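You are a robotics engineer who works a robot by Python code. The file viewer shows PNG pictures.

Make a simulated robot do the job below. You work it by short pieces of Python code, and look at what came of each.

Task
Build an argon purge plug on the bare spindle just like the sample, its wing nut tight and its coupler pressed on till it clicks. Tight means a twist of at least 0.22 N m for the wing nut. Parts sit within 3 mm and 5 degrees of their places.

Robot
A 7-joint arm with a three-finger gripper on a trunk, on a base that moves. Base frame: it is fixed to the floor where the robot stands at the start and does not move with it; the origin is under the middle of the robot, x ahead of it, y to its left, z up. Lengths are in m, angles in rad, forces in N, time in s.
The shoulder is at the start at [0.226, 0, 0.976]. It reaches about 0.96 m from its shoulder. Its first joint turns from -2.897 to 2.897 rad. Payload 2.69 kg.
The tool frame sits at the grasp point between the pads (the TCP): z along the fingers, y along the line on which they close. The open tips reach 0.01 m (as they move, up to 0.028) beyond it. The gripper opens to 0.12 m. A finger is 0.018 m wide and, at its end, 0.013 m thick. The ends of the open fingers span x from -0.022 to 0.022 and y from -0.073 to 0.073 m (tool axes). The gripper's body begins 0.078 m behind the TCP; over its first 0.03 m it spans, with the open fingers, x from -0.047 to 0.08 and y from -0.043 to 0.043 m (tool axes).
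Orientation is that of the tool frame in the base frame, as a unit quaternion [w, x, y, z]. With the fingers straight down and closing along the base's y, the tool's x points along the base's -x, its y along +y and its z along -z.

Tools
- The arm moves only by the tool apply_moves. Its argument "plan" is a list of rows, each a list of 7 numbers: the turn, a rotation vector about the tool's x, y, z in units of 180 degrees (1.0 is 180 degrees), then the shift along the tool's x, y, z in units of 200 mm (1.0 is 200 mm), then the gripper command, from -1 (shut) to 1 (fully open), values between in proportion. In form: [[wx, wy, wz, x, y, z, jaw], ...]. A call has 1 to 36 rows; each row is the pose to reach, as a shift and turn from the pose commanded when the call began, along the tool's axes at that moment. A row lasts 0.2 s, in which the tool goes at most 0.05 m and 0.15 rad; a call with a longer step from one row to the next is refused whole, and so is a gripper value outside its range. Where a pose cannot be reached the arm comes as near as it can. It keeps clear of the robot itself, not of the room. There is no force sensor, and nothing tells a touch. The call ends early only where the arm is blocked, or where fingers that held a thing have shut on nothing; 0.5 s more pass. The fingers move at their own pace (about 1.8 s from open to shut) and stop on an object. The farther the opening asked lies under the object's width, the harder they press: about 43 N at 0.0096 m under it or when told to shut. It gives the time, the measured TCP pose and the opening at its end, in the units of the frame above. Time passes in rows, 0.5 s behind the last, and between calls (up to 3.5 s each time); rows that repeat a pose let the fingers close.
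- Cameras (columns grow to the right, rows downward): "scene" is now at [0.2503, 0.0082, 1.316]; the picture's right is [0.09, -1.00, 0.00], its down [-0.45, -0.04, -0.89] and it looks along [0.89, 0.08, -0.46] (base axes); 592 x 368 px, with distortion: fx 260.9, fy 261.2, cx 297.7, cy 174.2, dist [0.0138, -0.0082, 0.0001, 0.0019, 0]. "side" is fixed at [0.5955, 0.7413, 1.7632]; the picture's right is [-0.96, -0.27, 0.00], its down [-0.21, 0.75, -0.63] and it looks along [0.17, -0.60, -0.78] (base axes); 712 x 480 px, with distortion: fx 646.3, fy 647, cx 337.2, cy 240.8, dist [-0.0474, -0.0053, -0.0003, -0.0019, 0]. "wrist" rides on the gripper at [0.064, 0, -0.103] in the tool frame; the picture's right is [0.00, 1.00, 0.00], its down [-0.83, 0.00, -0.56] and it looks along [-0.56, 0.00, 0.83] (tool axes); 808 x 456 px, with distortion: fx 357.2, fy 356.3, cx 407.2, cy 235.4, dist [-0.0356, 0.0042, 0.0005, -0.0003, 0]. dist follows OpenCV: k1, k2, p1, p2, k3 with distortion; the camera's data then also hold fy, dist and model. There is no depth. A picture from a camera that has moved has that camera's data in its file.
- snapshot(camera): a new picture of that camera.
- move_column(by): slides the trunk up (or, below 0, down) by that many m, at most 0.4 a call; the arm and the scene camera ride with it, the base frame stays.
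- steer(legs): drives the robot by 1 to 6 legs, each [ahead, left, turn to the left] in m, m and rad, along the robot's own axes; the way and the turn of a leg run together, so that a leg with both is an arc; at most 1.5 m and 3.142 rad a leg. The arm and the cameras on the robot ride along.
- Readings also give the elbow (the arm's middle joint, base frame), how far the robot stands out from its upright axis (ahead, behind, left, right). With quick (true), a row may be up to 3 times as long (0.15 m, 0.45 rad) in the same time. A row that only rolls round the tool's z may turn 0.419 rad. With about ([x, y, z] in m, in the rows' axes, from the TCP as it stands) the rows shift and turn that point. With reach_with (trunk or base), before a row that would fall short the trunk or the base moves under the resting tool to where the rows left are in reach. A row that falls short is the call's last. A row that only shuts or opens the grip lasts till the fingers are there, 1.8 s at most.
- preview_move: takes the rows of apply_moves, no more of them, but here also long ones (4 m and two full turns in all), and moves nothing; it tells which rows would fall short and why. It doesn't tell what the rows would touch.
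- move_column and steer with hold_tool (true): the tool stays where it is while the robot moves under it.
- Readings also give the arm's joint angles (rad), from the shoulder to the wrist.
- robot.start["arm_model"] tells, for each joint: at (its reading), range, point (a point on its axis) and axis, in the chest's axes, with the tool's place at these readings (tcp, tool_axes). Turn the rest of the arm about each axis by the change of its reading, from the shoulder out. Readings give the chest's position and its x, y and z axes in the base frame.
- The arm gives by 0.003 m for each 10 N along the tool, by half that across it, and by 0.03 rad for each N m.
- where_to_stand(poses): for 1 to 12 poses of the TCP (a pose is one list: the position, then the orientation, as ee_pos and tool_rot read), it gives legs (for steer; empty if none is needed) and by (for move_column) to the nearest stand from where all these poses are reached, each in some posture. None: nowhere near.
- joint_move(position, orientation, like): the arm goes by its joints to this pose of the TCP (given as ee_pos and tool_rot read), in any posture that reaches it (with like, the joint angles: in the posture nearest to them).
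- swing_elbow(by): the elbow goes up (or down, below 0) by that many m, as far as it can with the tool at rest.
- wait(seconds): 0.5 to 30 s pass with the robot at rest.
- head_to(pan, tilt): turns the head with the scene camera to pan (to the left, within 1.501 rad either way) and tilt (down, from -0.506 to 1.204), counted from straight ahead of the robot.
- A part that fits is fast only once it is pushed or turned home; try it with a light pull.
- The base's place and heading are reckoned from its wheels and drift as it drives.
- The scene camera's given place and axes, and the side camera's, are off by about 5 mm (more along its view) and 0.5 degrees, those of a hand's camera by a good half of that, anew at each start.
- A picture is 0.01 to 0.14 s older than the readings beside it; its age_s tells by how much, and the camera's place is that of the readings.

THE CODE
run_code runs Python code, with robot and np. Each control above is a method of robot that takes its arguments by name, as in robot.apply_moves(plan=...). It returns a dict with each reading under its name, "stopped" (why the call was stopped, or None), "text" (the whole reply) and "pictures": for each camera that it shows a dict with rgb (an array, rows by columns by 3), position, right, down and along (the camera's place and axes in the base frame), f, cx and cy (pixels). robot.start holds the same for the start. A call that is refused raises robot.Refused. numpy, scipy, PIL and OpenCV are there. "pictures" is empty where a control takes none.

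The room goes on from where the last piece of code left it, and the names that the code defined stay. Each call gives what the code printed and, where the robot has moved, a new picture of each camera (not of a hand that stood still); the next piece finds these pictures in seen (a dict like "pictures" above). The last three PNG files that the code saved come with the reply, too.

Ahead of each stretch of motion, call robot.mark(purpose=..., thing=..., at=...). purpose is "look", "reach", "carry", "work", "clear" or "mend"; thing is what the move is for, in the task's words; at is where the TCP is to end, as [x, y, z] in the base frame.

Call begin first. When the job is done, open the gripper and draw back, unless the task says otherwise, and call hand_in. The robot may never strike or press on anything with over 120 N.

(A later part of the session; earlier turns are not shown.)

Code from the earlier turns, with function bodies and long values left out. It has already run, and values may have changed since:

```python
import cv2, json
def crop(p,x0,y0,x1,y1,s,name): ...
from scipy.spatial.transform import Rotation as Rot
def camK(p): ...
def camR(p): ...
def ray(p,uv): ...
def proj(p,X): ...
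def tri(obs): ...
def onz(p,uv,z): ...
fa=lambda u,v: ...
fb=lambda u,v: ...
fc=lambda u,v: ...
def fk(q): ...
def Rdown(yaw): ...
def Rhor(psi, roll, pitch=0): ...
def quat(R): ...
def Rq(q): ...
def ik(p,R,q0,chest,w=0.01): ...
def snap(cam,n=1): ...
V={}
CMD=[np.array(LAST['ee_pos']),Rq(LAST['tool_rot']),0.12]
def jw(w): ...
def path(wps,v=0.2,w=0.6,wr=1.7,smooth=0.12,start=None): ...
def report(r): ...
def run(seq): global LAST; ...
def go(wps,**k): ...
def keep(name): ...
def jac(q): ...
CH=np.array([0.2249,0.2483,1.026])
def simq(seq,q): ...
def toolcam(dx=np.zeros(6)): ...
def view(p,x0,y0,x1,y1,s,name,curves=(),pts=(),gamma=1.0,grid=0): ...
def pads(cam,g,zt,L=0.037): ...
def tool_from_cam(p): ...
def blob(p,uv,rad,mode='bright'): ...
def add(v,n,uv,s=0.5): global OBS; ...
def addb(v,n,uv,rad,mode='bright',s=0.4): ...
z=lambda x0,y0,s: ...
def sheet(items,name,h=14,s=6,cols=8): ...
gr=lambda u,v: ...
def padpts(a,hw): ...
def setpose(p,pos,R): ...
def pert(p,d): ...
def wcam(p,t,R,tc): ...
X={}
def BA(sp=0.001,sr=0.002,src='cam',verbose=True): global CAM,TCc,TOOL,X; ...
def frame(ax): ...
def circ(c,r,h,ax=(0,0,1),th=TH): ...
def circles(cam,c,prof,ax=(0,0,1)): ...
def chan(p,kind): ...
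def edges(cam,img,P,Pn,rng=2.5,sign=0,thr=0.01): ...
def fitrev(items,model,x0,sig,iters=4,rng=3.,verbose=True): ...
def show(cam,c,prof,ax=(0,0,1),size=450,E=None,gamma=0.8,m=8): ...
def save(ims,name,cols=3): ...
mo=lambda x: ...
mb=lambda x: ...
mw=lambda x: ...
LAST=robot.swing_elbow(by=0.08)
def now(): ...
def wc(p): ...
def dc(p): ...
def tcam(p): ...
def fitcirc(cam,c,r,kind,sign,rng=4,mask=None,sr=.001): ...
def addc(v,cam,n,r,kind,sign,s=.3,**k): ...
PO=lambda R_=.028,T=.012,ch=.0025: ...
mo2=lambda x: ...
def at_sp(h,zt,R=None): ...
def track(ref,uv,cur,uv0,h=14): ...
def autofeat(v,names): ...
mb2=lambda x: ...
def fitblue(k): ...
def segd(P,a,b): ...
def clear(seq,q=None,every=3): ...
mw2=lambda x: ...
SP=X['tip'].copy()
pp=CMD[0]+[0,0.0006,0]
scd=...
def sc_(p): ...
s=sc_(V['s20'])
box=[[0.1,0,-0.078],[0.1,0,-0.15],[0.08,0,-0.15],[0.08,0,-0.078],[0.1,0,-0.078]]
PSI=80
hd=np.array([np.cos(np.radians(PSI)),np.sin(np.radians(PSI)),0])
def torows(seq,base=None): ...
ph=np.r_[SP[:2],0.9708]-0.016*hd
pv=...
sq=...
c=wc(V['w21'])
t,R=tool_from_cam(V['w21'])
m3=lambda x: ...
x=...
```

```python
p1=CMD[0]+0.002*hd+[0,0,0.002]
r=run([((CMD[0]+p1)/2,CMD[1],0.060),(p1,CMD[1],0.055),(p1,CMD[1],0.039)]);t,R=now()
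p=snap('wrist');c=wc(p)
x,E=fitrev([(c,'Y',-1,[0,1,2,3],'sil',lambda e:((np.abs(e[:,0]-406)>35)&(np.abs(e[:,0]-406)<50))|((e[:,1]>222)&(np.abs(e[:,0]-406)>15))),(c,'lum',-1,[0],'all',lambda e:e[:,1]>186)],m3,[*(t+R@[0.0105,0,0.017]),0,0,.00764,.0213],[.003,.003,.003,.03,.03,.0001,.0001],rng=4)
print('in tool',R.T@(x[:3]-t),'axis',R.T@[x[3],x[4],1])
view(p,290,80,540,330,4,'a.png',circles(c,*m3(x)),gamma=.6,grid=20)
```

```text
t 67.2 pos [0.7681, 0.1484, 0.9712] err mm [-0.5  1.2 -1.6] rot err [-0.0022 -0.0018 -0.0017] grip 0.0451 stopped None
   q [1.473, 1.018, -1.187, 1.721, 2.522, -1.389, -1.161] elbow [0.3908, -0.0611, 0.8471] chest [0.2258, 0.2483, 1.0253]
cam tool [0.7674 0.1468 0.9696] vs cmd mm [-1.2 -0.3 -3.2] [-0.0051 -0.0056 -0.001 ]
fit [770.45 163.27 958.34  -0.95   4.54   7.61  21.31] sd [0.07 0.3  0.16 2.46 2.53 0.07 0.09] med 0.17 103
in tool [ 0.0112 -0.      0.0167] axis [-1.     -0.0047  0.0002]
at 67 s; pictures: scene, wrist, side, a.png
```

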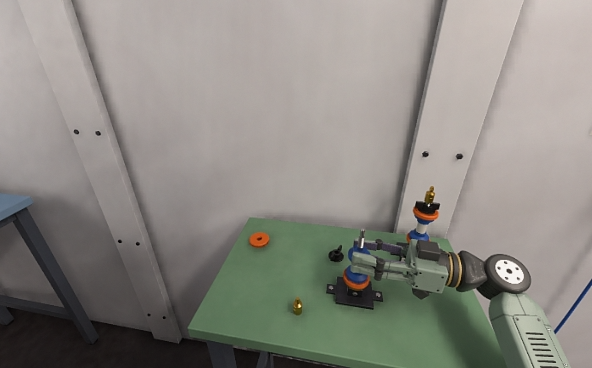

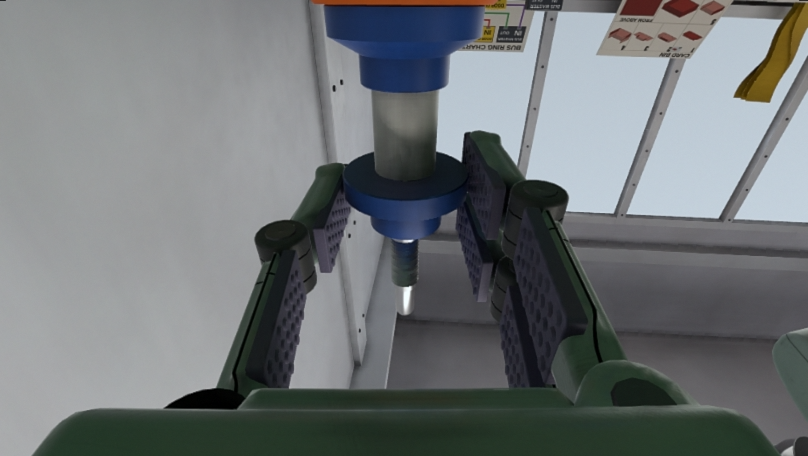

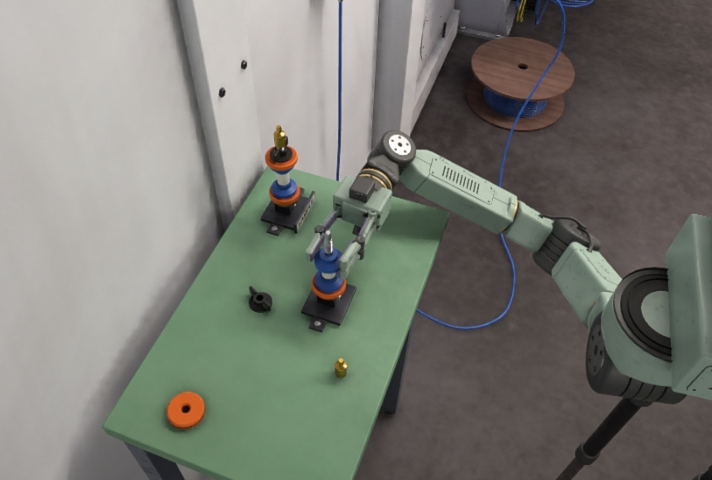

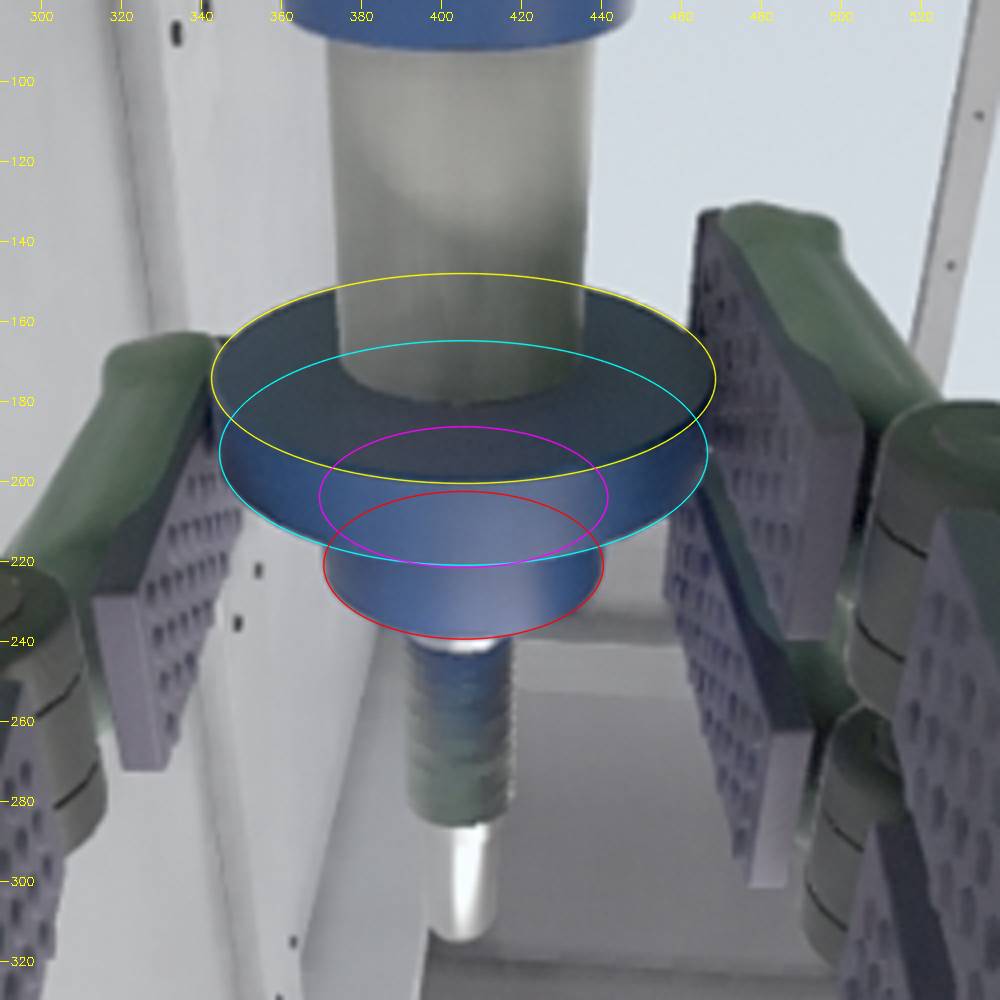

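```python
keep('22');P22=CMD[0].copy()
robot.mark(purpose='carry',thing='second blue cone (turned hub down)',at=list(map(float,P22)))
A=path([dict(p=[*P22[:2],1.03],v=0.04),dict(p=[*P22[:2],1.088],v=0.08)],smooth=0.1)
B=path([dict(R=Rhor(PSI,270)),dict(R=Rhor(PSI,360))],w=1.2,smooth=0.15,start=list(A[-1]))
C=path([dict(p=[*P22[:2],1.052],v=0.06)],smooth=0.1,start=list(B[-1]))
clear(A+B+C,every=5)
r=run(A+B+C);t,R=now()
```

```text
0 [0.769 0.147 0.974] [ 1.47  1.02 -1.18  1.71  2.53 -1.39 -1.16] e 0.0 elbow [ 0.39 -0.06  0.85] wrist [ 0.73 -0.08  0.97] [0.18  0.166]
5 [0.769 0.147 1.008] [ 1.45  1.07 -1.14  1.72  2.56 -1.37 -1.11] e 0.0001 elbow [ 0.4  -0.07  0.87] wrist [ 0.73 -0.08  1.01] [0.179 0.167]
10 [0.769 0.147 1.061] [ 1.42  1.16 -1.07  1.72  2.62 -1.34 -1.04] e 0.0 elbow [ 0.41 -0.08  0.9 ] wrist [ 0.73 -0.08  1.06] [0.182 0.167]
15 [0.769 0.147 1.088] [ 1.42  1.22 -1.06  1.71  2.67 -1.32 -0.92] e 0.0001 elbow [ 0.41 -0.09  0.92] wrist [ 0.73 -0.08  1.09] [0.188 0.169]
20 [0.769 0.147 1.088] [ 1.49  1.37 -1.23  1.71  2.85 -1.26  0.04] e 0.0 elbow [ 0.39 -0.1   0.97] wrist [ 0.73 -0.08  1.09] [0.188 0.169]
25 [0.769 0.147 1.088] [ 1.49  1.37 -1.23  1.71  2.86 -1.26  1.19] e 0.0001 elbow [ 0.39 -0.1   0.97] wrist [ 0.73 -0.08  1.09] [0.188 0.169]
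30 [0.769 0.147 1.088] [ 1.49  1.37 -1.23  1.71  2.86 -1.26  1.95] e 0.0 elbow [ 0.39 -0.1   0.97] wrist [ 0.73 -0.08  1.09] [0.188 0.169]
35 [0.769 0.147 1.053] [ 1.5   1.32 -1.28  1.72  2.83 -1.27  1.9 ] e 0.0001 elbow [ 0.38 -0.1   0.95] wrist [ 0.73 -0.08  1.05] [0.181 0.167]
36 [0.769 0.147 1.052] [ 1.5   1.32 -1.28  1.72  2.82 -1.27  1.9 ] e 0.0001 elbow [ 0.38 -0.1   0.95] wrist [ 0.73 -0.08  1.05] [0.181 0.167]
t 74.9 pos [0.7685, 0.1482, 1.0518] err mm [-0.1  1.  -1.1] rot err [ 0.0026 -0.0052 -0.0006] grip 0.0451 stopped None
   q [1.389, 1.077, -1.009, 1.728, 2.534, -1.381, 2.145] elbow [0.4092, -0.0687, 0.8693] chest [0.2258, 0.2483, 1.0257]
t 75.4 pos [0.7682, 0.1478, 1.0503] err mm [-0.4  0.6 -1.7] rot err [ 0.0006 -0.0051 -0.0026] grip 0.0451 stopped None
   q [1.389, 1.075, -1.009, 1.728, 2.532, -1.382, 2.143] elbow [0.4148, -0.0664, 0.8725] chest [0.2258, 0.2483, 1.0257]
cam tool [0.7684 0.1474 1.0519] vs cmd mm [-0.2  0.2 -0.1] [ 0.0029 -0.0102 -0.0019]
at 75 s; pictures: scene, wrist, side
```

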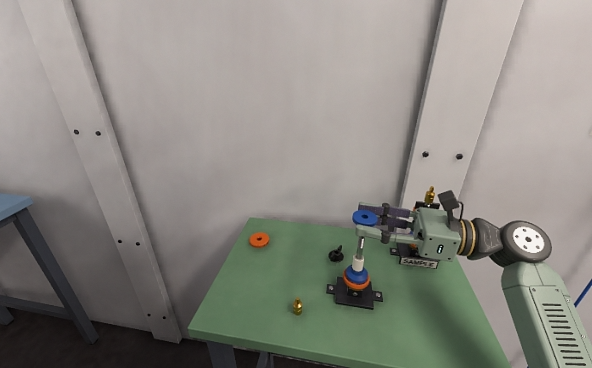

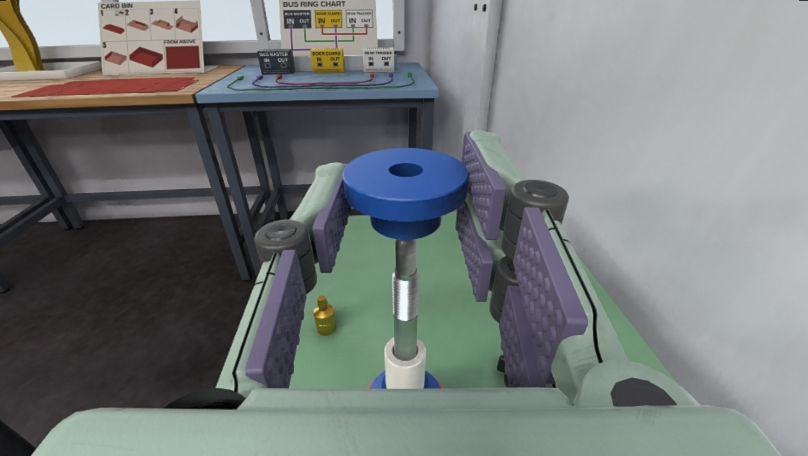

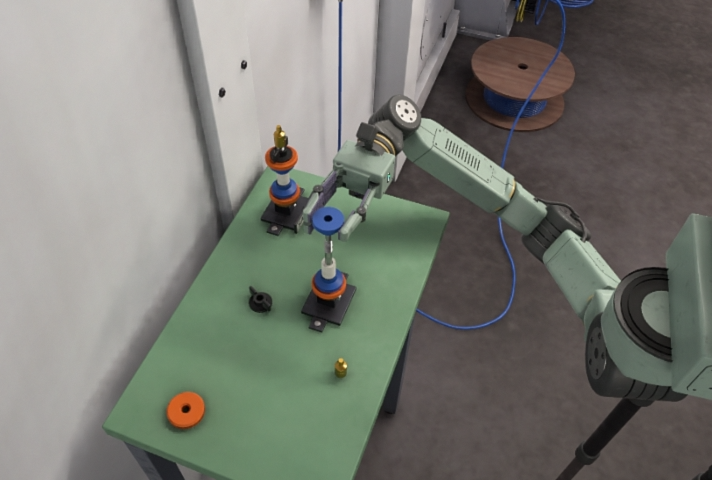

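```python
keep('23');c=wc(V['w23']);t,R=tool_from_cam(V['w23']);d=dc(V['d23'])
TCN=onz(CAM['dm'],(449,212),0.848);TC2=onz(CAM['dm'],(355,470),0.848);TC3=onz(CAM['dm'],(269,168),0.848);print(TCN,TC2,TC3)
def tabclear(q):
    P=fk(q)[2]+CH;E=np.vstack([np.linspace(TCN,TC2,60),np.linspace(TCN,TC3,60)])
    return round(min(segd(e,P[4],P[5]) for e in E),3),P[3].round(3)
print(tabclear(np.array(V['w21']['read']['joint angles'])),tabclear(np.array(LAST['joint angles'])))
print(tabclear(simq(path([dict(p=[*P22[:2],0.97])]),LAST['joint angles'])[-1][0]))
m4=lambda x:(x[:3],[(.023,0),(.023,-.00764),(.014,-.0135),(.014,-.0213),(.0063,0)],(x[3],x[4],1))
def fit4(c,d,t,R):
    x,E=fitrev([(c,'BG',1,[0,1,2,3],'sil',lambda e:(np.abs(e[:,0]-406)<52)&(e[:,1]>200)),(c,'Y',0,[0],'all',lambda e:(np.abs(e[:,0]-406)<55)),(c,'Y',-1,[4],'all')],m4,[*(t+R@[0.0112,0,0.0167]),0,0],[.003,.003,.003,.03,.03],rng=3)
    print('in tool',R.T@(x[:3]-t),'axis',R.T@[x[3],x[4],1])
    x2,E=fitrev([(d,'Y',-1,[0,1],'sil'),(d,'Y',-1,[4],'all')],m4,x,[.003,.003,.00001,.0001,.0001],rng=3)
    return x,x2
x,x2=fit4(c,d,t,R)
view(V['w23'],330,135,480,395,5,'a.png',circles(c,*m4(x))+circles(c,[*SP[:2],0],[(.0056,.987),(.0056,1.0113),(.0042,1.028),(.011,.9594),(.0063,.9594)]),gamma=.8,grid=20)
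s=sc_(V['s23'])
save([show(d,*m4(x2),size=600),show(s,*m4(x2),size=600)],'b.png',2)
```

```text
[ 0.6084 -0.0934  0.848 ] [0.6544 0.4277 0.848 ] [ 0.9757 -0.1113  0.848 ]
(np.float64(0.067), array([ 0.387, -0.06 ,  0.848])) (np.float64(0.107), array([ 0.413, -0.067,  0.871]))
(np.float64(0.057), array([ 0.397, -0.047,  0.829]))
fit [ 771.08  163.37 1063.57   -9.51   -7.44] sd [0.05 0.19 0.11 3.37 2.6 ] med 0.51 278
in tool [ 0.0116 -0.0001  0.0163] axis [ 1.0001  0.0015 -0.0043]
fit [ 770.56  162.17 1063.57   -9.51   -7.44] sd [0.16 0.14 0.01 0.1  0.1 ] med 0.5 212
at 75 s; pictures: a.png, b.png
```

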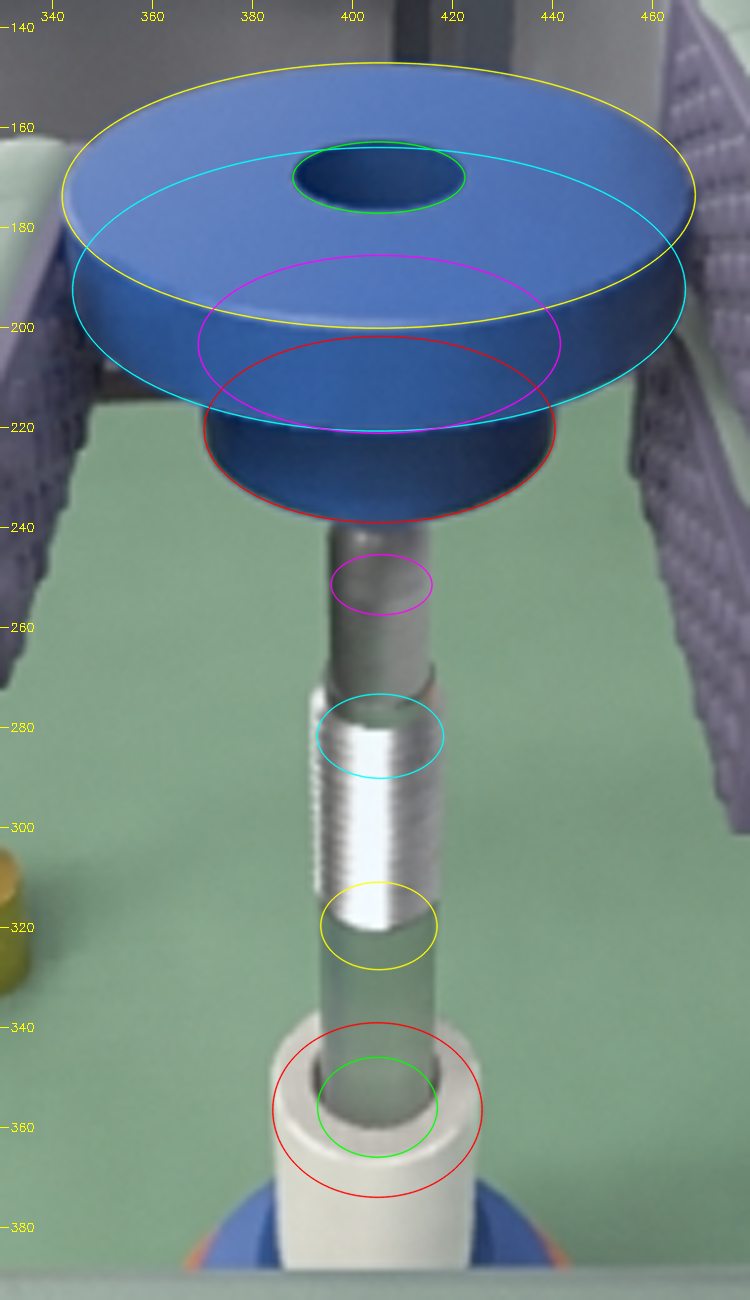

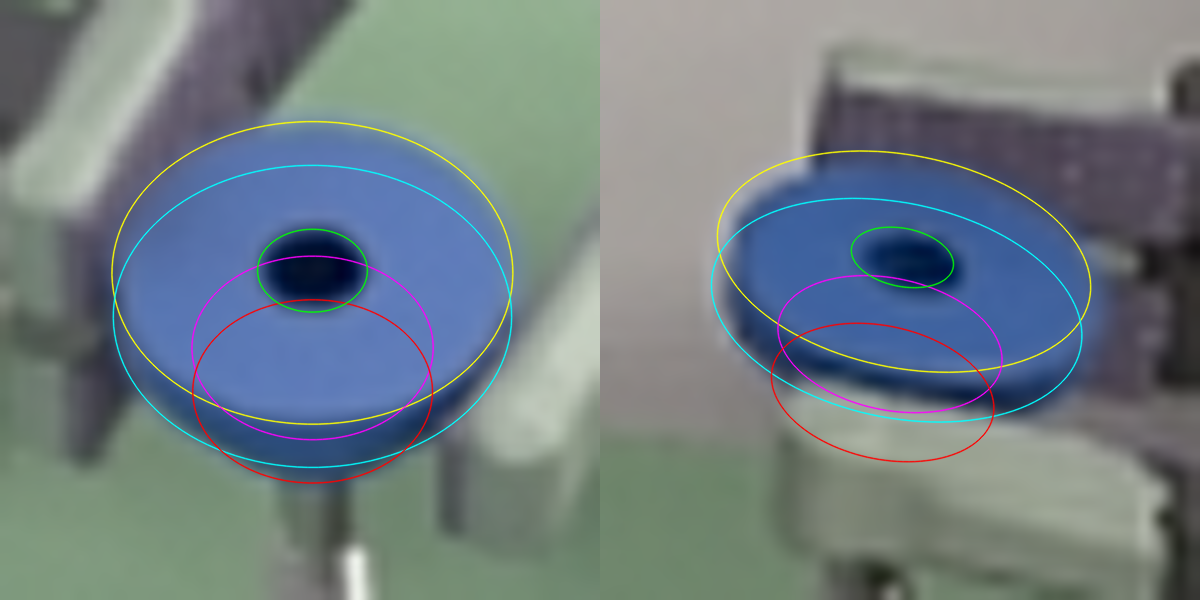

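```python
LAST=robot.swing_elbow(by=0.07);report(LAST);t,R=now()
p=snap('wrist');c=wc(p);d=dc(snap('side'))
x,x2=fit4(c,d,t,R)
view(p,330,135,480,395,5,'a.png',circles(c,*m4(x))+circles(c,[*SP[:2],0],[(.0056,.987),(.0056,1.0113),(.0042,1.028),(.011,.9594),(.0063,.9594)]),gamma=.8,grid=20)
print(tabclear(simq(path([dict(p=[*P22[:2],0.97])]),LAST['joint angles'])[-1][0]))
```

```text
t 76.4 pos [0.7678, 0.1488, 1.0512] err mm [-0.8  1.6 -0.8] rot err [ 0.0015 -0.0062 -0.0017] grip 0.0451 stopped None
   q [1.504, 1.307, -1.271, 1.73, 2.81, -1.265, 1.911] elbow [0.3804, -0.0979, 0.9418] chest [0.2252, 0.2492, 1.0271]
cam tool [0.7671 0.1471 1.0506] vs cmd mm [-1.6 -0.1 -1.4] [ 0.0032 -0.0119 -0.0023]
fit [ 769.71  163.07 1062.36  -10.64   -8.33] sd [0.05 0.19 0.11 3.44 2.67] med 0.53 274
in tool [ 0.0116 -0.0001  0.0163] axis [ 1.0001  0.0021 -0.0049]
fit [ 770.18  160.88 1062.36  -10.64   -8.34] sd [0.15 0.14 0.01 0.1  0.1 ] med 0.51 212
(np.float64(0.092), array([ 0.373, -0.088,  0.901]))
at 76 s; pictures: scene, wrist, side, a.png
```

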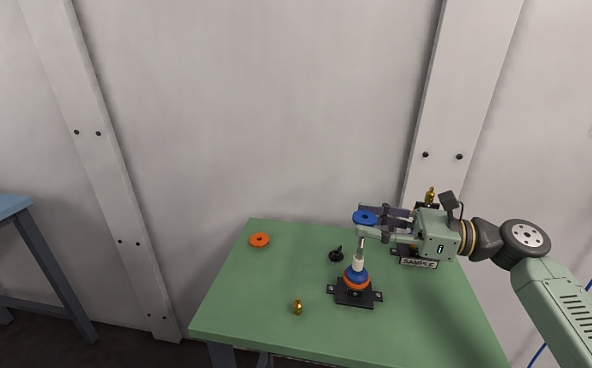

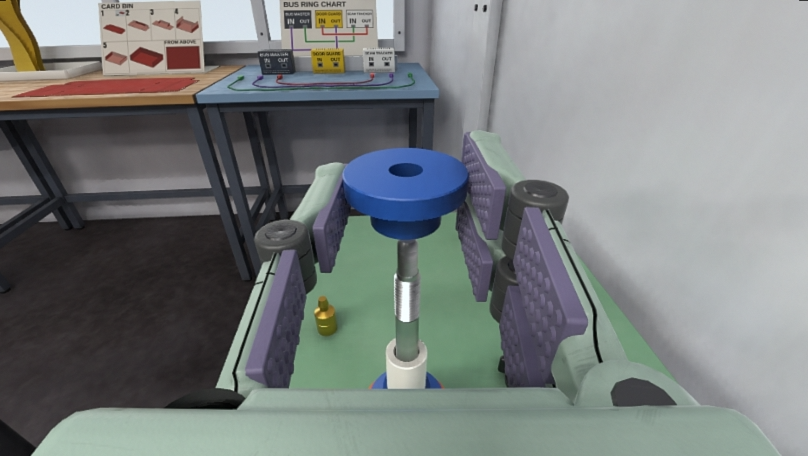

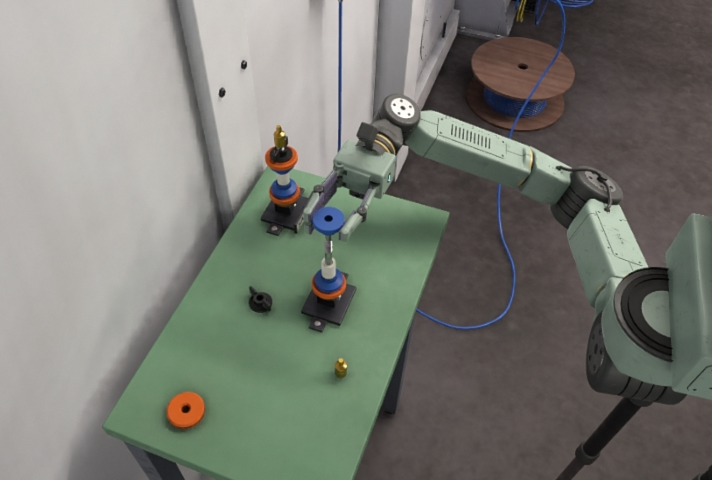

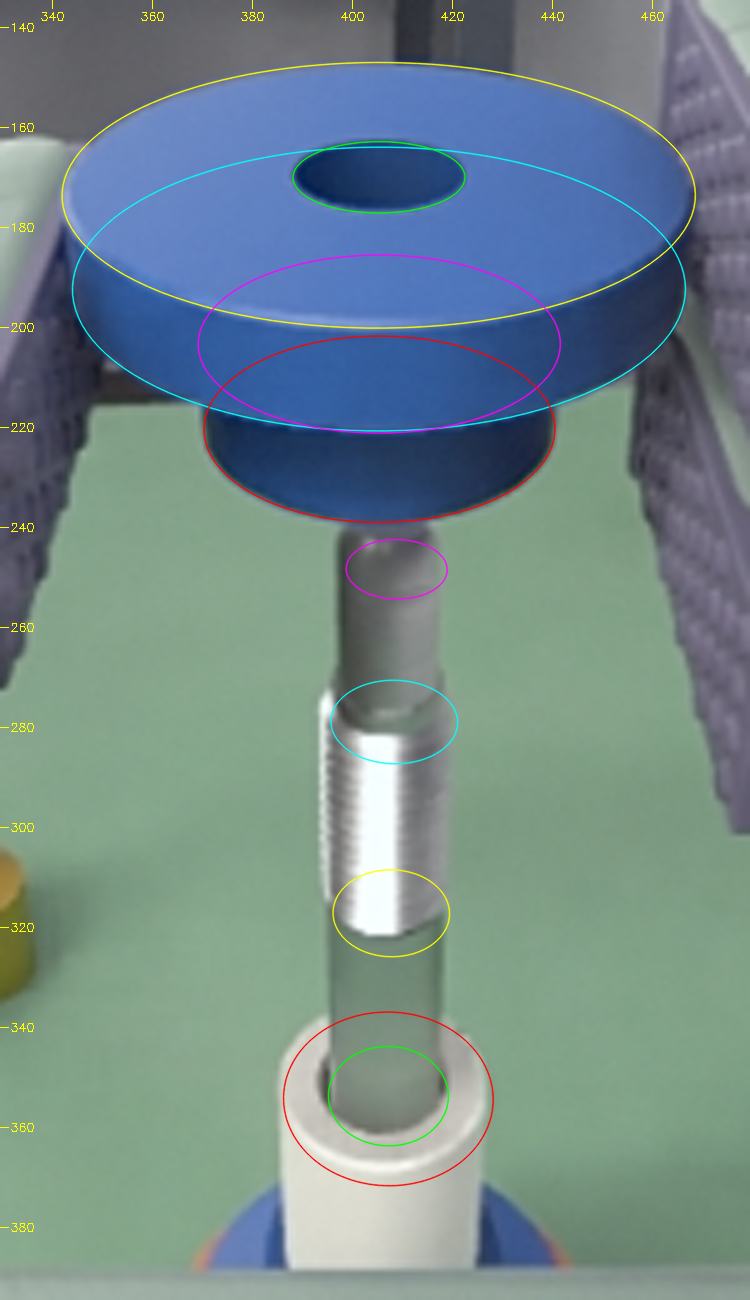

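```python
pp=CMD[0]+[0.0006,0.0005,0];RH=Rot.from_rotvec([-0.004,0.008,0]).as_matrix()@CMD[1]
r=go([dict(p=[*pp[:2],1.046],R=RH,v=0.02),dict(p=[*pp[:2],1.018],v=0.022)],smooth=0.08)
t,R=now()
p=snap('wrist');c=wc(p);d=dc(snap('side'))
x,x2=fit4(c,d,t,R)
view(p,330,125,480,335,6,'a.png',circles(c,*m4(x)),gamma=.8,grid=20)
```

```text
t 78.6 pos [0.7689, 0.1485, 1.0183] err mm [-0.3  0.8  0.3] rot err [ 0.0023 -0.0038 -0.0037] grip 0.0451 stopped None
   q [1.422, 1.04, -1.075, 1.73, 2.519, -1.388, 2.089] elbow [0.4011, -0.0626, 0.8574] chest [0.2253, 0.2492, 1.0271]
cam tool [0.7694 0.1481 1.0187] vs cmd mm [0.2 0.4 0.7] [ 0.0053 -0.0102 -0.0018]
fit [ 772.24  164.52 1030.04   -0.06   -6.61] sd [0.05 0.19 0.1  2.4  1.8 ] med 0.35 249
in tool [ 0.0113 -0.0001  0.0167] axis [ 1.      0.003  -0.0048]
fit [ 770.96  162.48 1030.04   -0.06   -6.61] sd [0.13 0.15 0.01 0.1  0.1 ] med 0.17 174
at 79 s; pictures: scene, wrist, side, a.png
```

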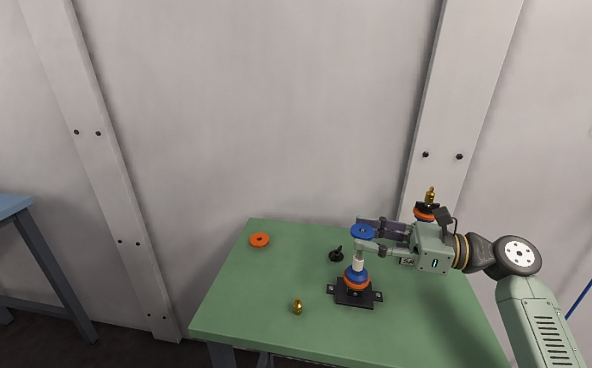

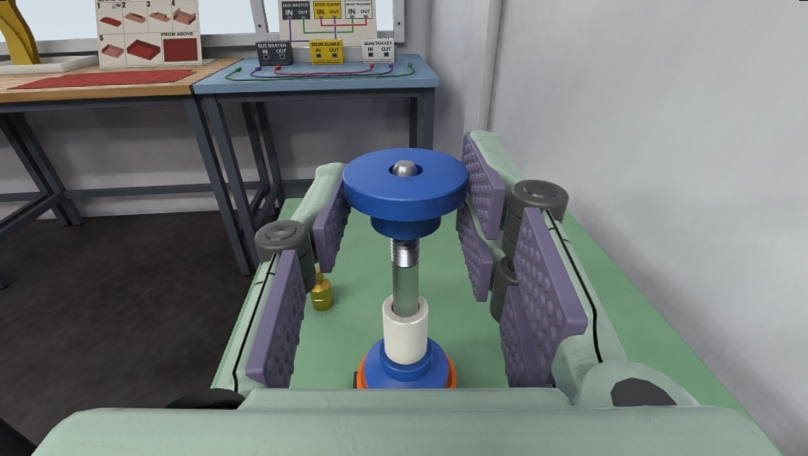

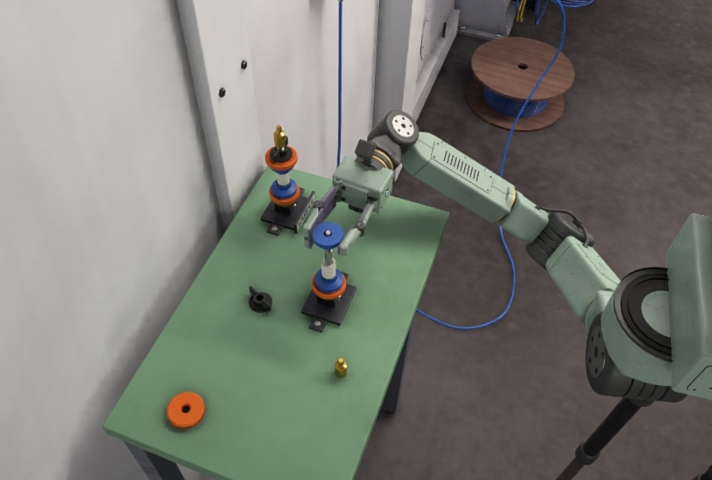

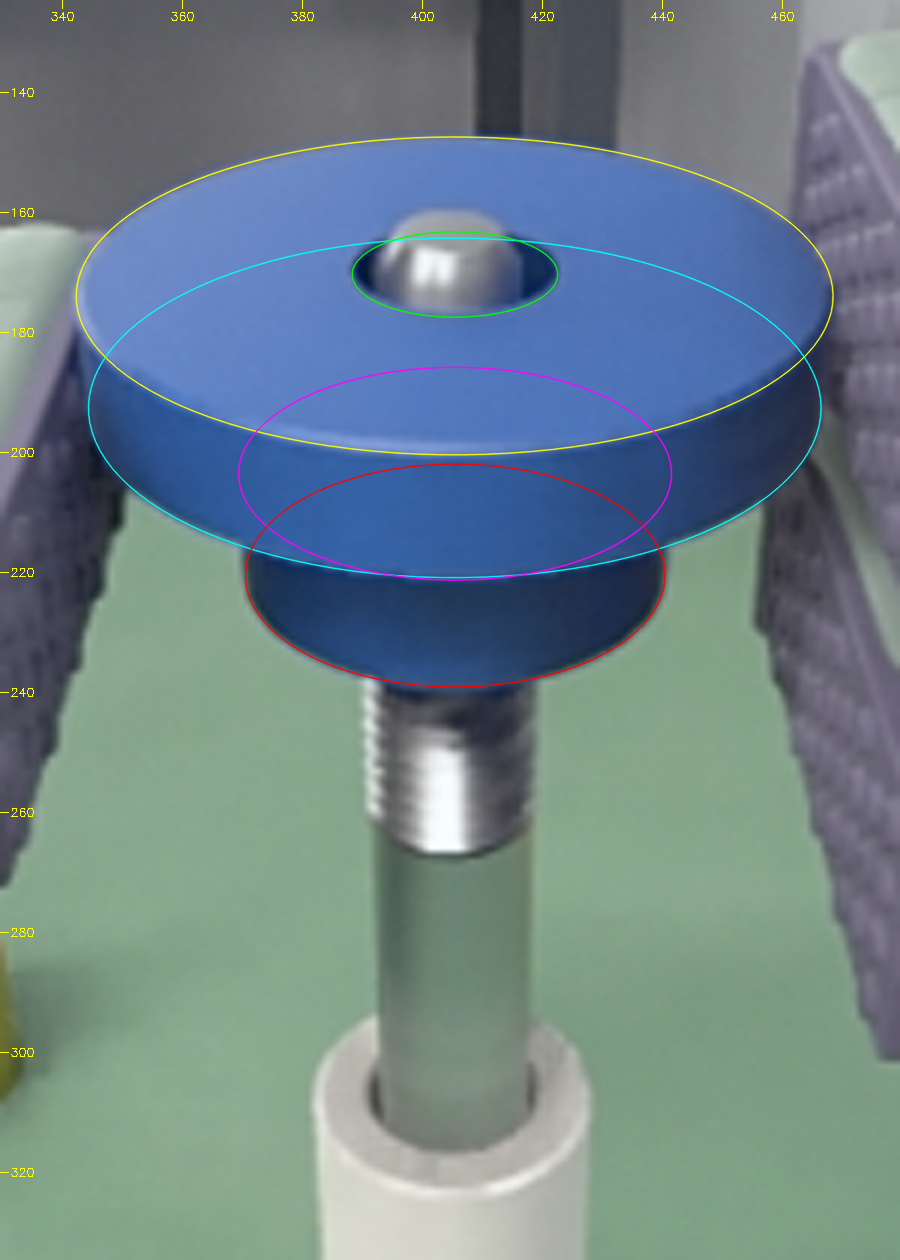

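```python
pp=CMD[0]+[-0.0003,0,0]
r=go([dict(p=[*pp[:2],0.982],v=0.04)],smooth=0.1)
t,R=now();print(tabclear(np.array(r['joint angles'])))
if abs(t[2]-0.982)<0.003:
    robot.mark(purpose='clear',thing='second blue cone',at=list(map(float,CMD[0])))
    r=run([(CMD[0],CMD[1],0.064)])
    for yaw in(-90,-45):
        sq=path([dict(p=[.772,.155,1.065],R=Rhor(PSI,0,30),g=0.074),dict(p=[.83,.26,1.06],R=Rhor(PSI+(yaw+100)*.5,0,65)),dict(p=[.918,.403,.97],R=Rdown(yaw)),dict(p=[.9221,.4113,.90],v=.1)])
        clear(sq)
```

```text
t 80.3 pos [0.7685, 0.1492, 0.9797] err mm [-0.4  1.5 -2.3] rot err [ 0.0052 -0.0051 -0.0026] grip 0.0451 stopped None
   q [1.44, 0.977, -1.114, 1.724, 2.473, -1.415, 2.044] elbow [0.3975, -0.0503, 0.8349] chest [0.2253, 0.2492, 1.027]
cam tool [0.7683 0.1476 0.9814] vs cmd mm [-0.6 -0.1 -0.6] [ 0.0055 -0.0099 -0.0023]
(np.float64(0.066), array([ 0.396, -0.052,  0.837]))
t 81.0 pos [0.7685, 0.1492, 0.9797] err mm [-0.4  1.5 -2.3] rot err [ 0.0045 -0.002  -0.0037] grip 0.0638 stopped None
   q [1.44, 0.977, -1.114, 1.724, 2.473, -1.417, 2.044] elbow [0.3975, -0.0503, 0.8349] chest [0.2253, 0.2492, 1.027]
0 [0.769 0.148 0.984] [ 1.44  0.99 -1.11  1.72  2.47 -1.42  2.05] e 0.0 elbow [ 0.4  -0.05  0.84] wrist [ 0.73 -0.08  0.99] [0.179 0.167]
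3 [0.771 0.152 1.032] [ 1.4   1.26 -1.07  1.73  2.42 -1.45  2.18] e 0.0001 elbow [ 0.41 -0.09  0.93] wrist [ 0.73 -0.07  1.1 ] [0.174 0.165]
6 [0.785 0.179 1.064] [ 1.3   1.54 -1.06  1.68  2.34 -1.51  2.29] e 0.0001 elbow [ 0.45 -0.09  1.03] wrist [ 0.76 -0.    1.21] [0.175 0.189]
9 [0.818 0.238 1.061] [ 1.09  1.78 -1.16  1.61  2.23 -1.57  2.36] e 0.0001 elbow [ 0.51 -0.05  1.11] wrist [0.8  0.11 1.26] [0.174 0.238]
12 [0.865 0.316 1.025] [ 0.78  1.92 -1.36  1.47  2.08 -1.61  2.42] e 0.0001 elbow [0.59 0.04 1.16] wrist [0.86 0.25 1.25] [0.185 0.271]
15 [0.914 0.397 0.97 ] [ 0.4   1.93 -1.59  1.21  1.93 -1.67  2.41] e 0.0001 elbow [0.65 0.15 1.15] wrist [0.91 0.39 1.21] [0.152 0.299]
18 [0.921 0.41  0.913] [ 0.36  1.87 -1.65  1.22  1.87 -1.6   2.43] e 0.0 elbow [0.66 0.16 1.13] wrist [0.92 0.41 1.15] [0.122 0.29 ]
20 [0.922 0.411 0.9  ] [ 0.36  1.85 -1.66  1.23  1.86 -1.58  2.43] e 0.0 elbow [0.66 0.16 1.12] wrist [0.92 0.41 1.14] [0.115 0.287]
0 [0.769 0.148 0.984] [ 1.44  0.99 -1.11  1.72  2.47 -1.42  2.05] e 0.0 elbow [ 0.4  -0.05  0.84] wrist [ 0.73 -0.08  0.99] [0.179 0.167]
3 [0.771 0.152 1.032] [ 1.4   1.26 -1.07  1.73  2.42 -1.45  2.18] e 0.0001 elbow [ 0.41 -0.09  0.93] wrist [ 0.73 -0.07  1.1 ] [0.174 0.165]
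6 [0.782 0.174 1.064] [ 1.28  1.52 -1.05  1.65  2.37 -1.56  2.22] e 0.0001 elbow [ 0.46 -0.09  1.02] wrist [ 0.76 -0.01  1.2 ] [0.177 0.181]
9 [0.809 0.221 1.062] [ 1.07  1.69 -1.11  1.52  2.28 -1.69  2.12] e 0.0001 elbow [ 0.52 -0.05  1.08] wrist [0.82 0.08 1.25] [0.173 0.209]
12 [0.84  0.276 1.05 ] [ 0.82  1.82 -1.22  1.39  2.15 -1.8   1.98] e 0.0001 elbow [0.58 0.02 1.13] wrist [0.87 0.19 1.27] [0.188 0.244]
15 [0.887 0.352 1.002] [ 0.55  1.85 -1.37  1.28  1.94 -1.78  1.78] e 0.0001 elbow [0.64 0.1  1.13] wrist [0.9  0.32 1.23] [0.143 0.261]
18 [0.919 0.405 0.95 ] [ 0.36  1.83 -1.5   1.19  1.79 -1.73  1.65] e 0.0001 elbow [0.66 0.16 1.12] wrist [0.92 0.41 1.19] [0.121 0.288]
21 [0.922 0.411 0.901] [ 0.36  1.77 -1.54  1.23  1.75 -1.67  1.67] e 0.0001 elbow [0.67 0.16 1.1 ] wrist [0.92 0.41 1.14] [0.095 0.278]
22 [0.922 0.411 0.9  ] [ 0.36  1.76 -1.54  1.23  1.74 -1.66  1.67] e 0.0 elbow [0.67 0.16 1.1 ] wrist [0.92 0.41 1.14] [0.094 0.278]
at 81 s; pictures: scene, wrist, side
```

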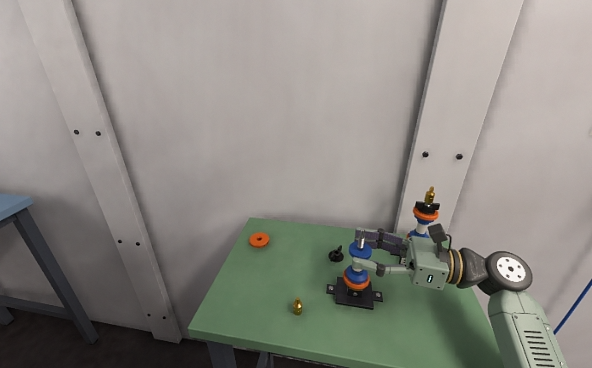

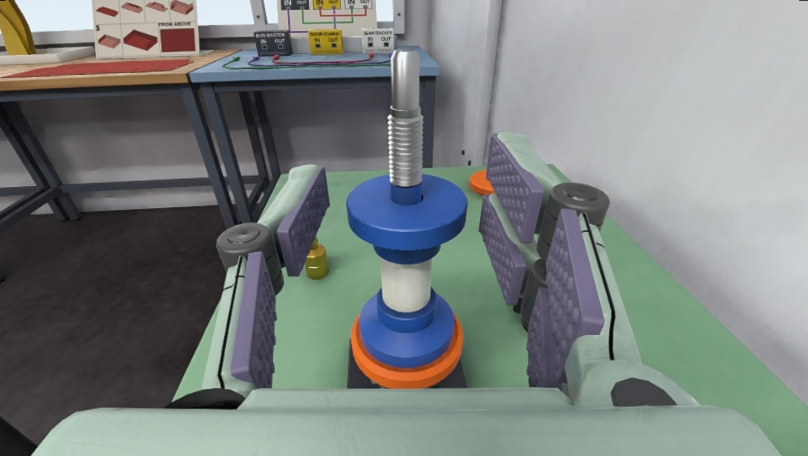

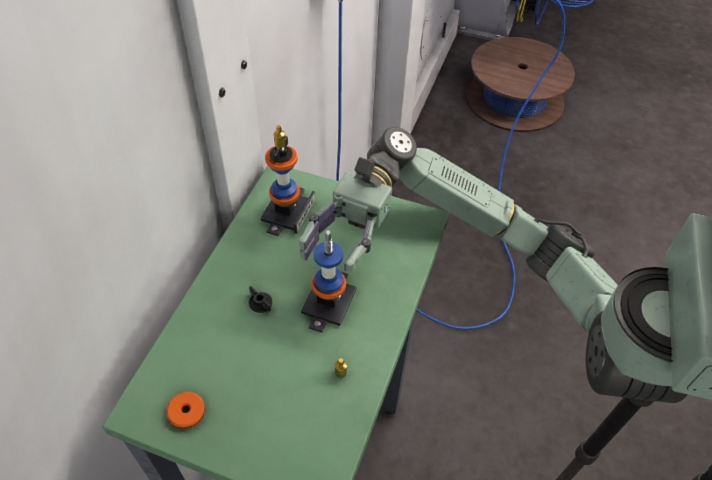

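```python
keep('24');view(V['w24'],340,40,475,260,6,'a.png',grid=20,gamma=.8)
robot.mark(purpose='reach',thing='second orange seal disc',at=[0.9221,0.4113,0.878])
sq=path([dict(p=[.769,.147,1.03],R=Rhor(PSI,0,12),v=.1,g=0.074),dict(p=[.772,.158,1.08],R=Rhor(PSI,0,30)),dict(p=[.83,.26,1.075],R=Rhor(PSI+12,0,65)),dict(p=[.915,.398,1.0],R=Rdown(-70)),dict(p=[.9221,.4113,.95],v=.12)])
clear(sq)
r=run(sq);t,R=now()
clear(path([dict(p=[.9221,.4113,.878])]))
```

```text
0 [0.769 0.148 0.984] [ 1.44  0.99 -1.11  1.72  2.47 -1.42  2.05] e 0.0 elbow [ 0.4  -0.05  0.84] wrist [ 0.73 -0.08  0.99] [0.179 0.167]
3 [0.769 0.149 1.034] [ 1.4   1.22 -1.06  1.72  2.45 -1.44  2.17] e 0.0001 elbow [ 0.41 -0.09  0.92] wrist [ 0.73 -0.08  1.09] [0.178 0.166]
6 [0.778 0.169 1.079] [ 1.32  1.52 -1.04  1.67  2.39 -1.52  2.27] e 0.0001 elbow [ 0.44 -0.09  1.02] wrist [ 0.75 -0.02  1.21] [0.189 0.192]
9 [0.81  0.225 1.077] [ 1.11  1.74 -1.12  1.57  2.28 -1.61  2.28] e 0.0001 elbow [ 0.51 -0.05  1.1 ] wrist [0.8  0.08 1.26] [0.184 0.228]
12 [0.851 0.294 1.057] [ 0.83  1.9  -1.27  1.43  2.14 -1.69  2.23] e 0.0001 elbow [0.58 0.02 1.15] wrist [0.86 0.22 1.28] [0.203 0.27 ]
15 [0.906 0.383 1.007] [ 0.43  1.94 -1.49  1.2   1.94 -1.74  2.08] e 0.0001 elbow [0.64 0.14 1.16] wrist [0.91 0.37 1.24] [0.164 0.298]
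18 [0.922 0.411 0.952] [ 0.34  1.88 -1.57  1.17  1.86 -1.69  2.07] e 0.0 elbow [0.66 0.17 1.14] wrist [0.92 0.41 1.19] [0.136 0.299]
19 [0.922 0.411 0.95 ] [ 0.34  1.88 -1.58  1.17  1.86 -1.68  2.07] e 0.0001 elbow [0.66 0.17 1.13] wrist [0.92 0.41 1.19] [0.135 0.299]
t 85.3 pos [0.9233, 0.412, 0.9488] err mm [ 1.2  0.7 -1.2] rot err [0.0028 0.0005 0.0019] grip 0.0743 stopped None
   q [0.34, 1.866, -1.56, 1.175, 1.843, -1.689, 2.072] elbow [0.6643, 0.1679, 1.1303] chest [0.2256, 0.2486, 1.0267]
cam tool [0.9214 0.4123 0.9488] vs cmd mm [-0.7  1.  -1.2] [ 0.0062 -0.      0.0049]
0 [0.922 0.411 0.947] [ 0.34  1.86 -1.56  1.17  1.84 -1.69  2.07] e 0.0001 elbow [0.66 0.17 1.13] wrist [0.92 0.41 1.18] [0.131 0.296]
3 [0.922 0.411 0.881] [ 0.36  1.78 -1.62  1.25  1.79 -1.6   2.1 ] e 0.0 elbow [0.67 0.16 1.1 ] wrist [0.92 0.41 1.12] [0.094 0.278]
4 [0.922 0.411 0.878] [ 0.36  1.78 -1.62  1.25  1.78 -1.59  2.1 ] e 0.0001 elbow [0.67 0.16 1.1 ] wrist [0.92 0.41 1.11] [0.092 0.277]
at 85 s; pictures: scene, wrist, side, a.png
```

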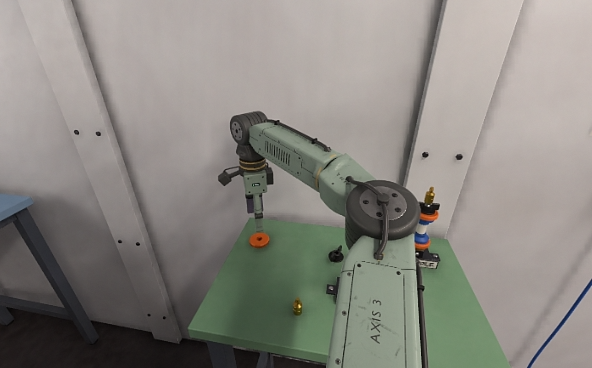

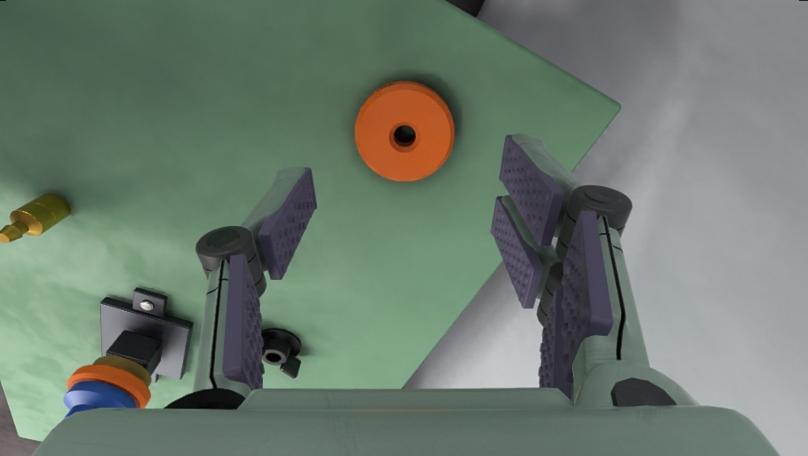

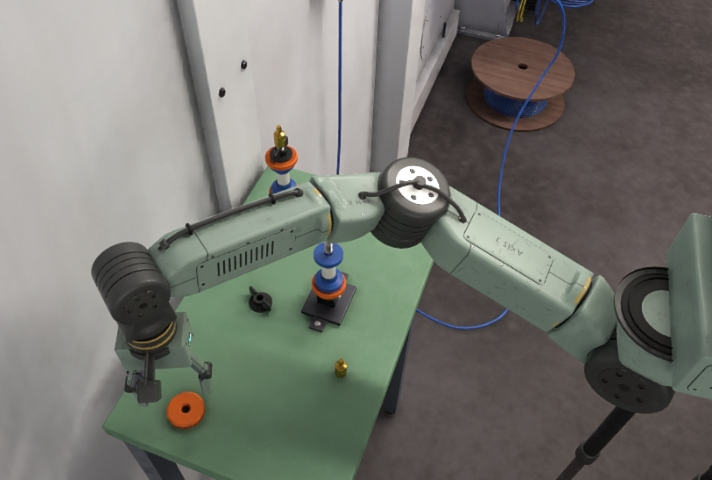

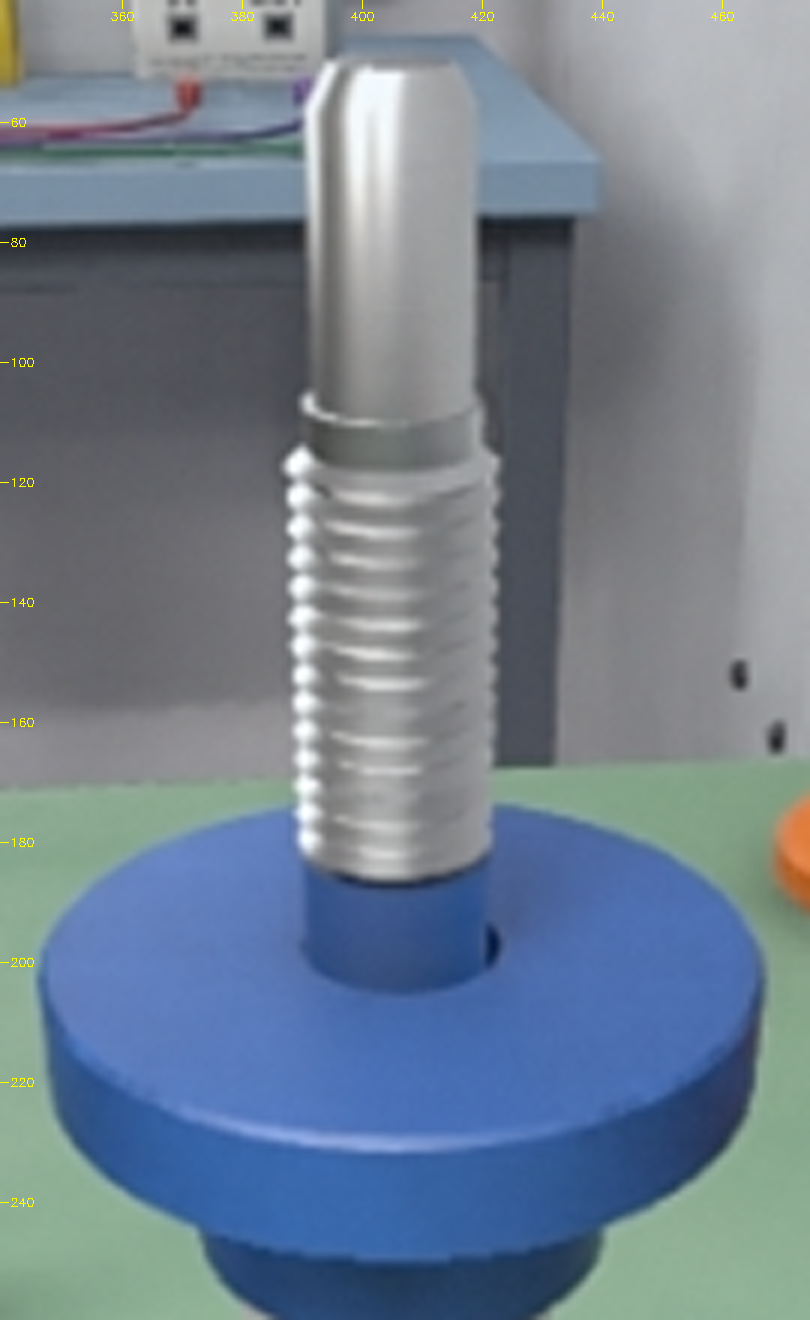

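```python
keep('25')
def fitor(p,x0):
    c=wc(p);t,R=tool_from_cam(p)
    m=(chan(p,'orange')>0.2).astype(np.uint8);n,lab,stt,ce=cv2.connectedComponentsWithStats(m);uv=proj(c,x0)[0]
    k=min([i for i in range(1,n) if stt[i,4]>2000],key=lambda i:np.linalg.norm(ce[i]-uv));c0=onz(c,ce[k]+[0,5],.8598)
    x,E=fitrev([(c,'RG',1,[0,1,2,3],'sil')],mo2,[*c0,0,0,.0281,.012],[.004,.004,.0007,.0001,.0001,.0001,.0001],rng=6)
    print('delta',x[:3]-t);return x[:3]-t
dl=fitor(V['w25'],X['or2'])
r=go([dict(p=[*(CMD[0]+dl)[:2],0.897],v=0.08)],smooth=0.1)
dl=fitor(snap('wrist'),X['or2'])
if np.abs(dl[:2]).max()<0.003 and r['elbow'][2]>1.09:
    sq=path([dict(p=[*(CMD[0]+dl)[:2],CMD[0][2]+dl[2]+0.0182],v=0.04,g=0.070)],smooth=0.1)
    sq.append((sq[-1][0],sq[-1][1],0.049))
    r=run(sq);t,R=now()
```

```text
fit [921.1  411.24 859.08   0.    -0.    28.03  11.98] sd [0.19 0.51 1.62 0.1  0.1  0.23 0.1 ] med 0.16 130
delta [-0.0003 -0.001  -0.0898]
t 86.8 pos [0.9222, 0.4116, 0.8964] err mm [ 0.4  1.3 -0.6] rot err [ 0.0016 -0.0011  0.0019] grip 0.0743 stopped None
   q [0.363, 1.808, -1.607, 1.239, 1.812, -1.611, 2.096] elbow [0.6666, 0.1553, 1.1069] chest [0.2243, 0.2481, 1.0247]
fit [922.07 410.97 859.91   0.     0.    28.1   12.02] sd [0.08 0.18 0.43 0.1  0.1  0.08 0.1 ] med 0.16 131
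delta [ 0.0003  0.0002 -0.0377]
t 88.6 pos [0.9226, 0.4117, 0.8781] err mm [0.5 1.2 0.6] rot err [0.0028 0.0005 0.0019] grip 0.0552 stopped None
   q [0.363, 1.792, -1.637, 1.25, 1.805, -1.578, 2.1] elbow [0.6689, 0.1578, 1.1019] chest [0.2243, 0.248, 1.0252]
cam tool [0.9219 0.4111 0.8782] vs cmd mm [-0.2  0.6  0.7] [0.004  0.0029 0.0049]
at 89 s; pictures: scene, wrist, side
```

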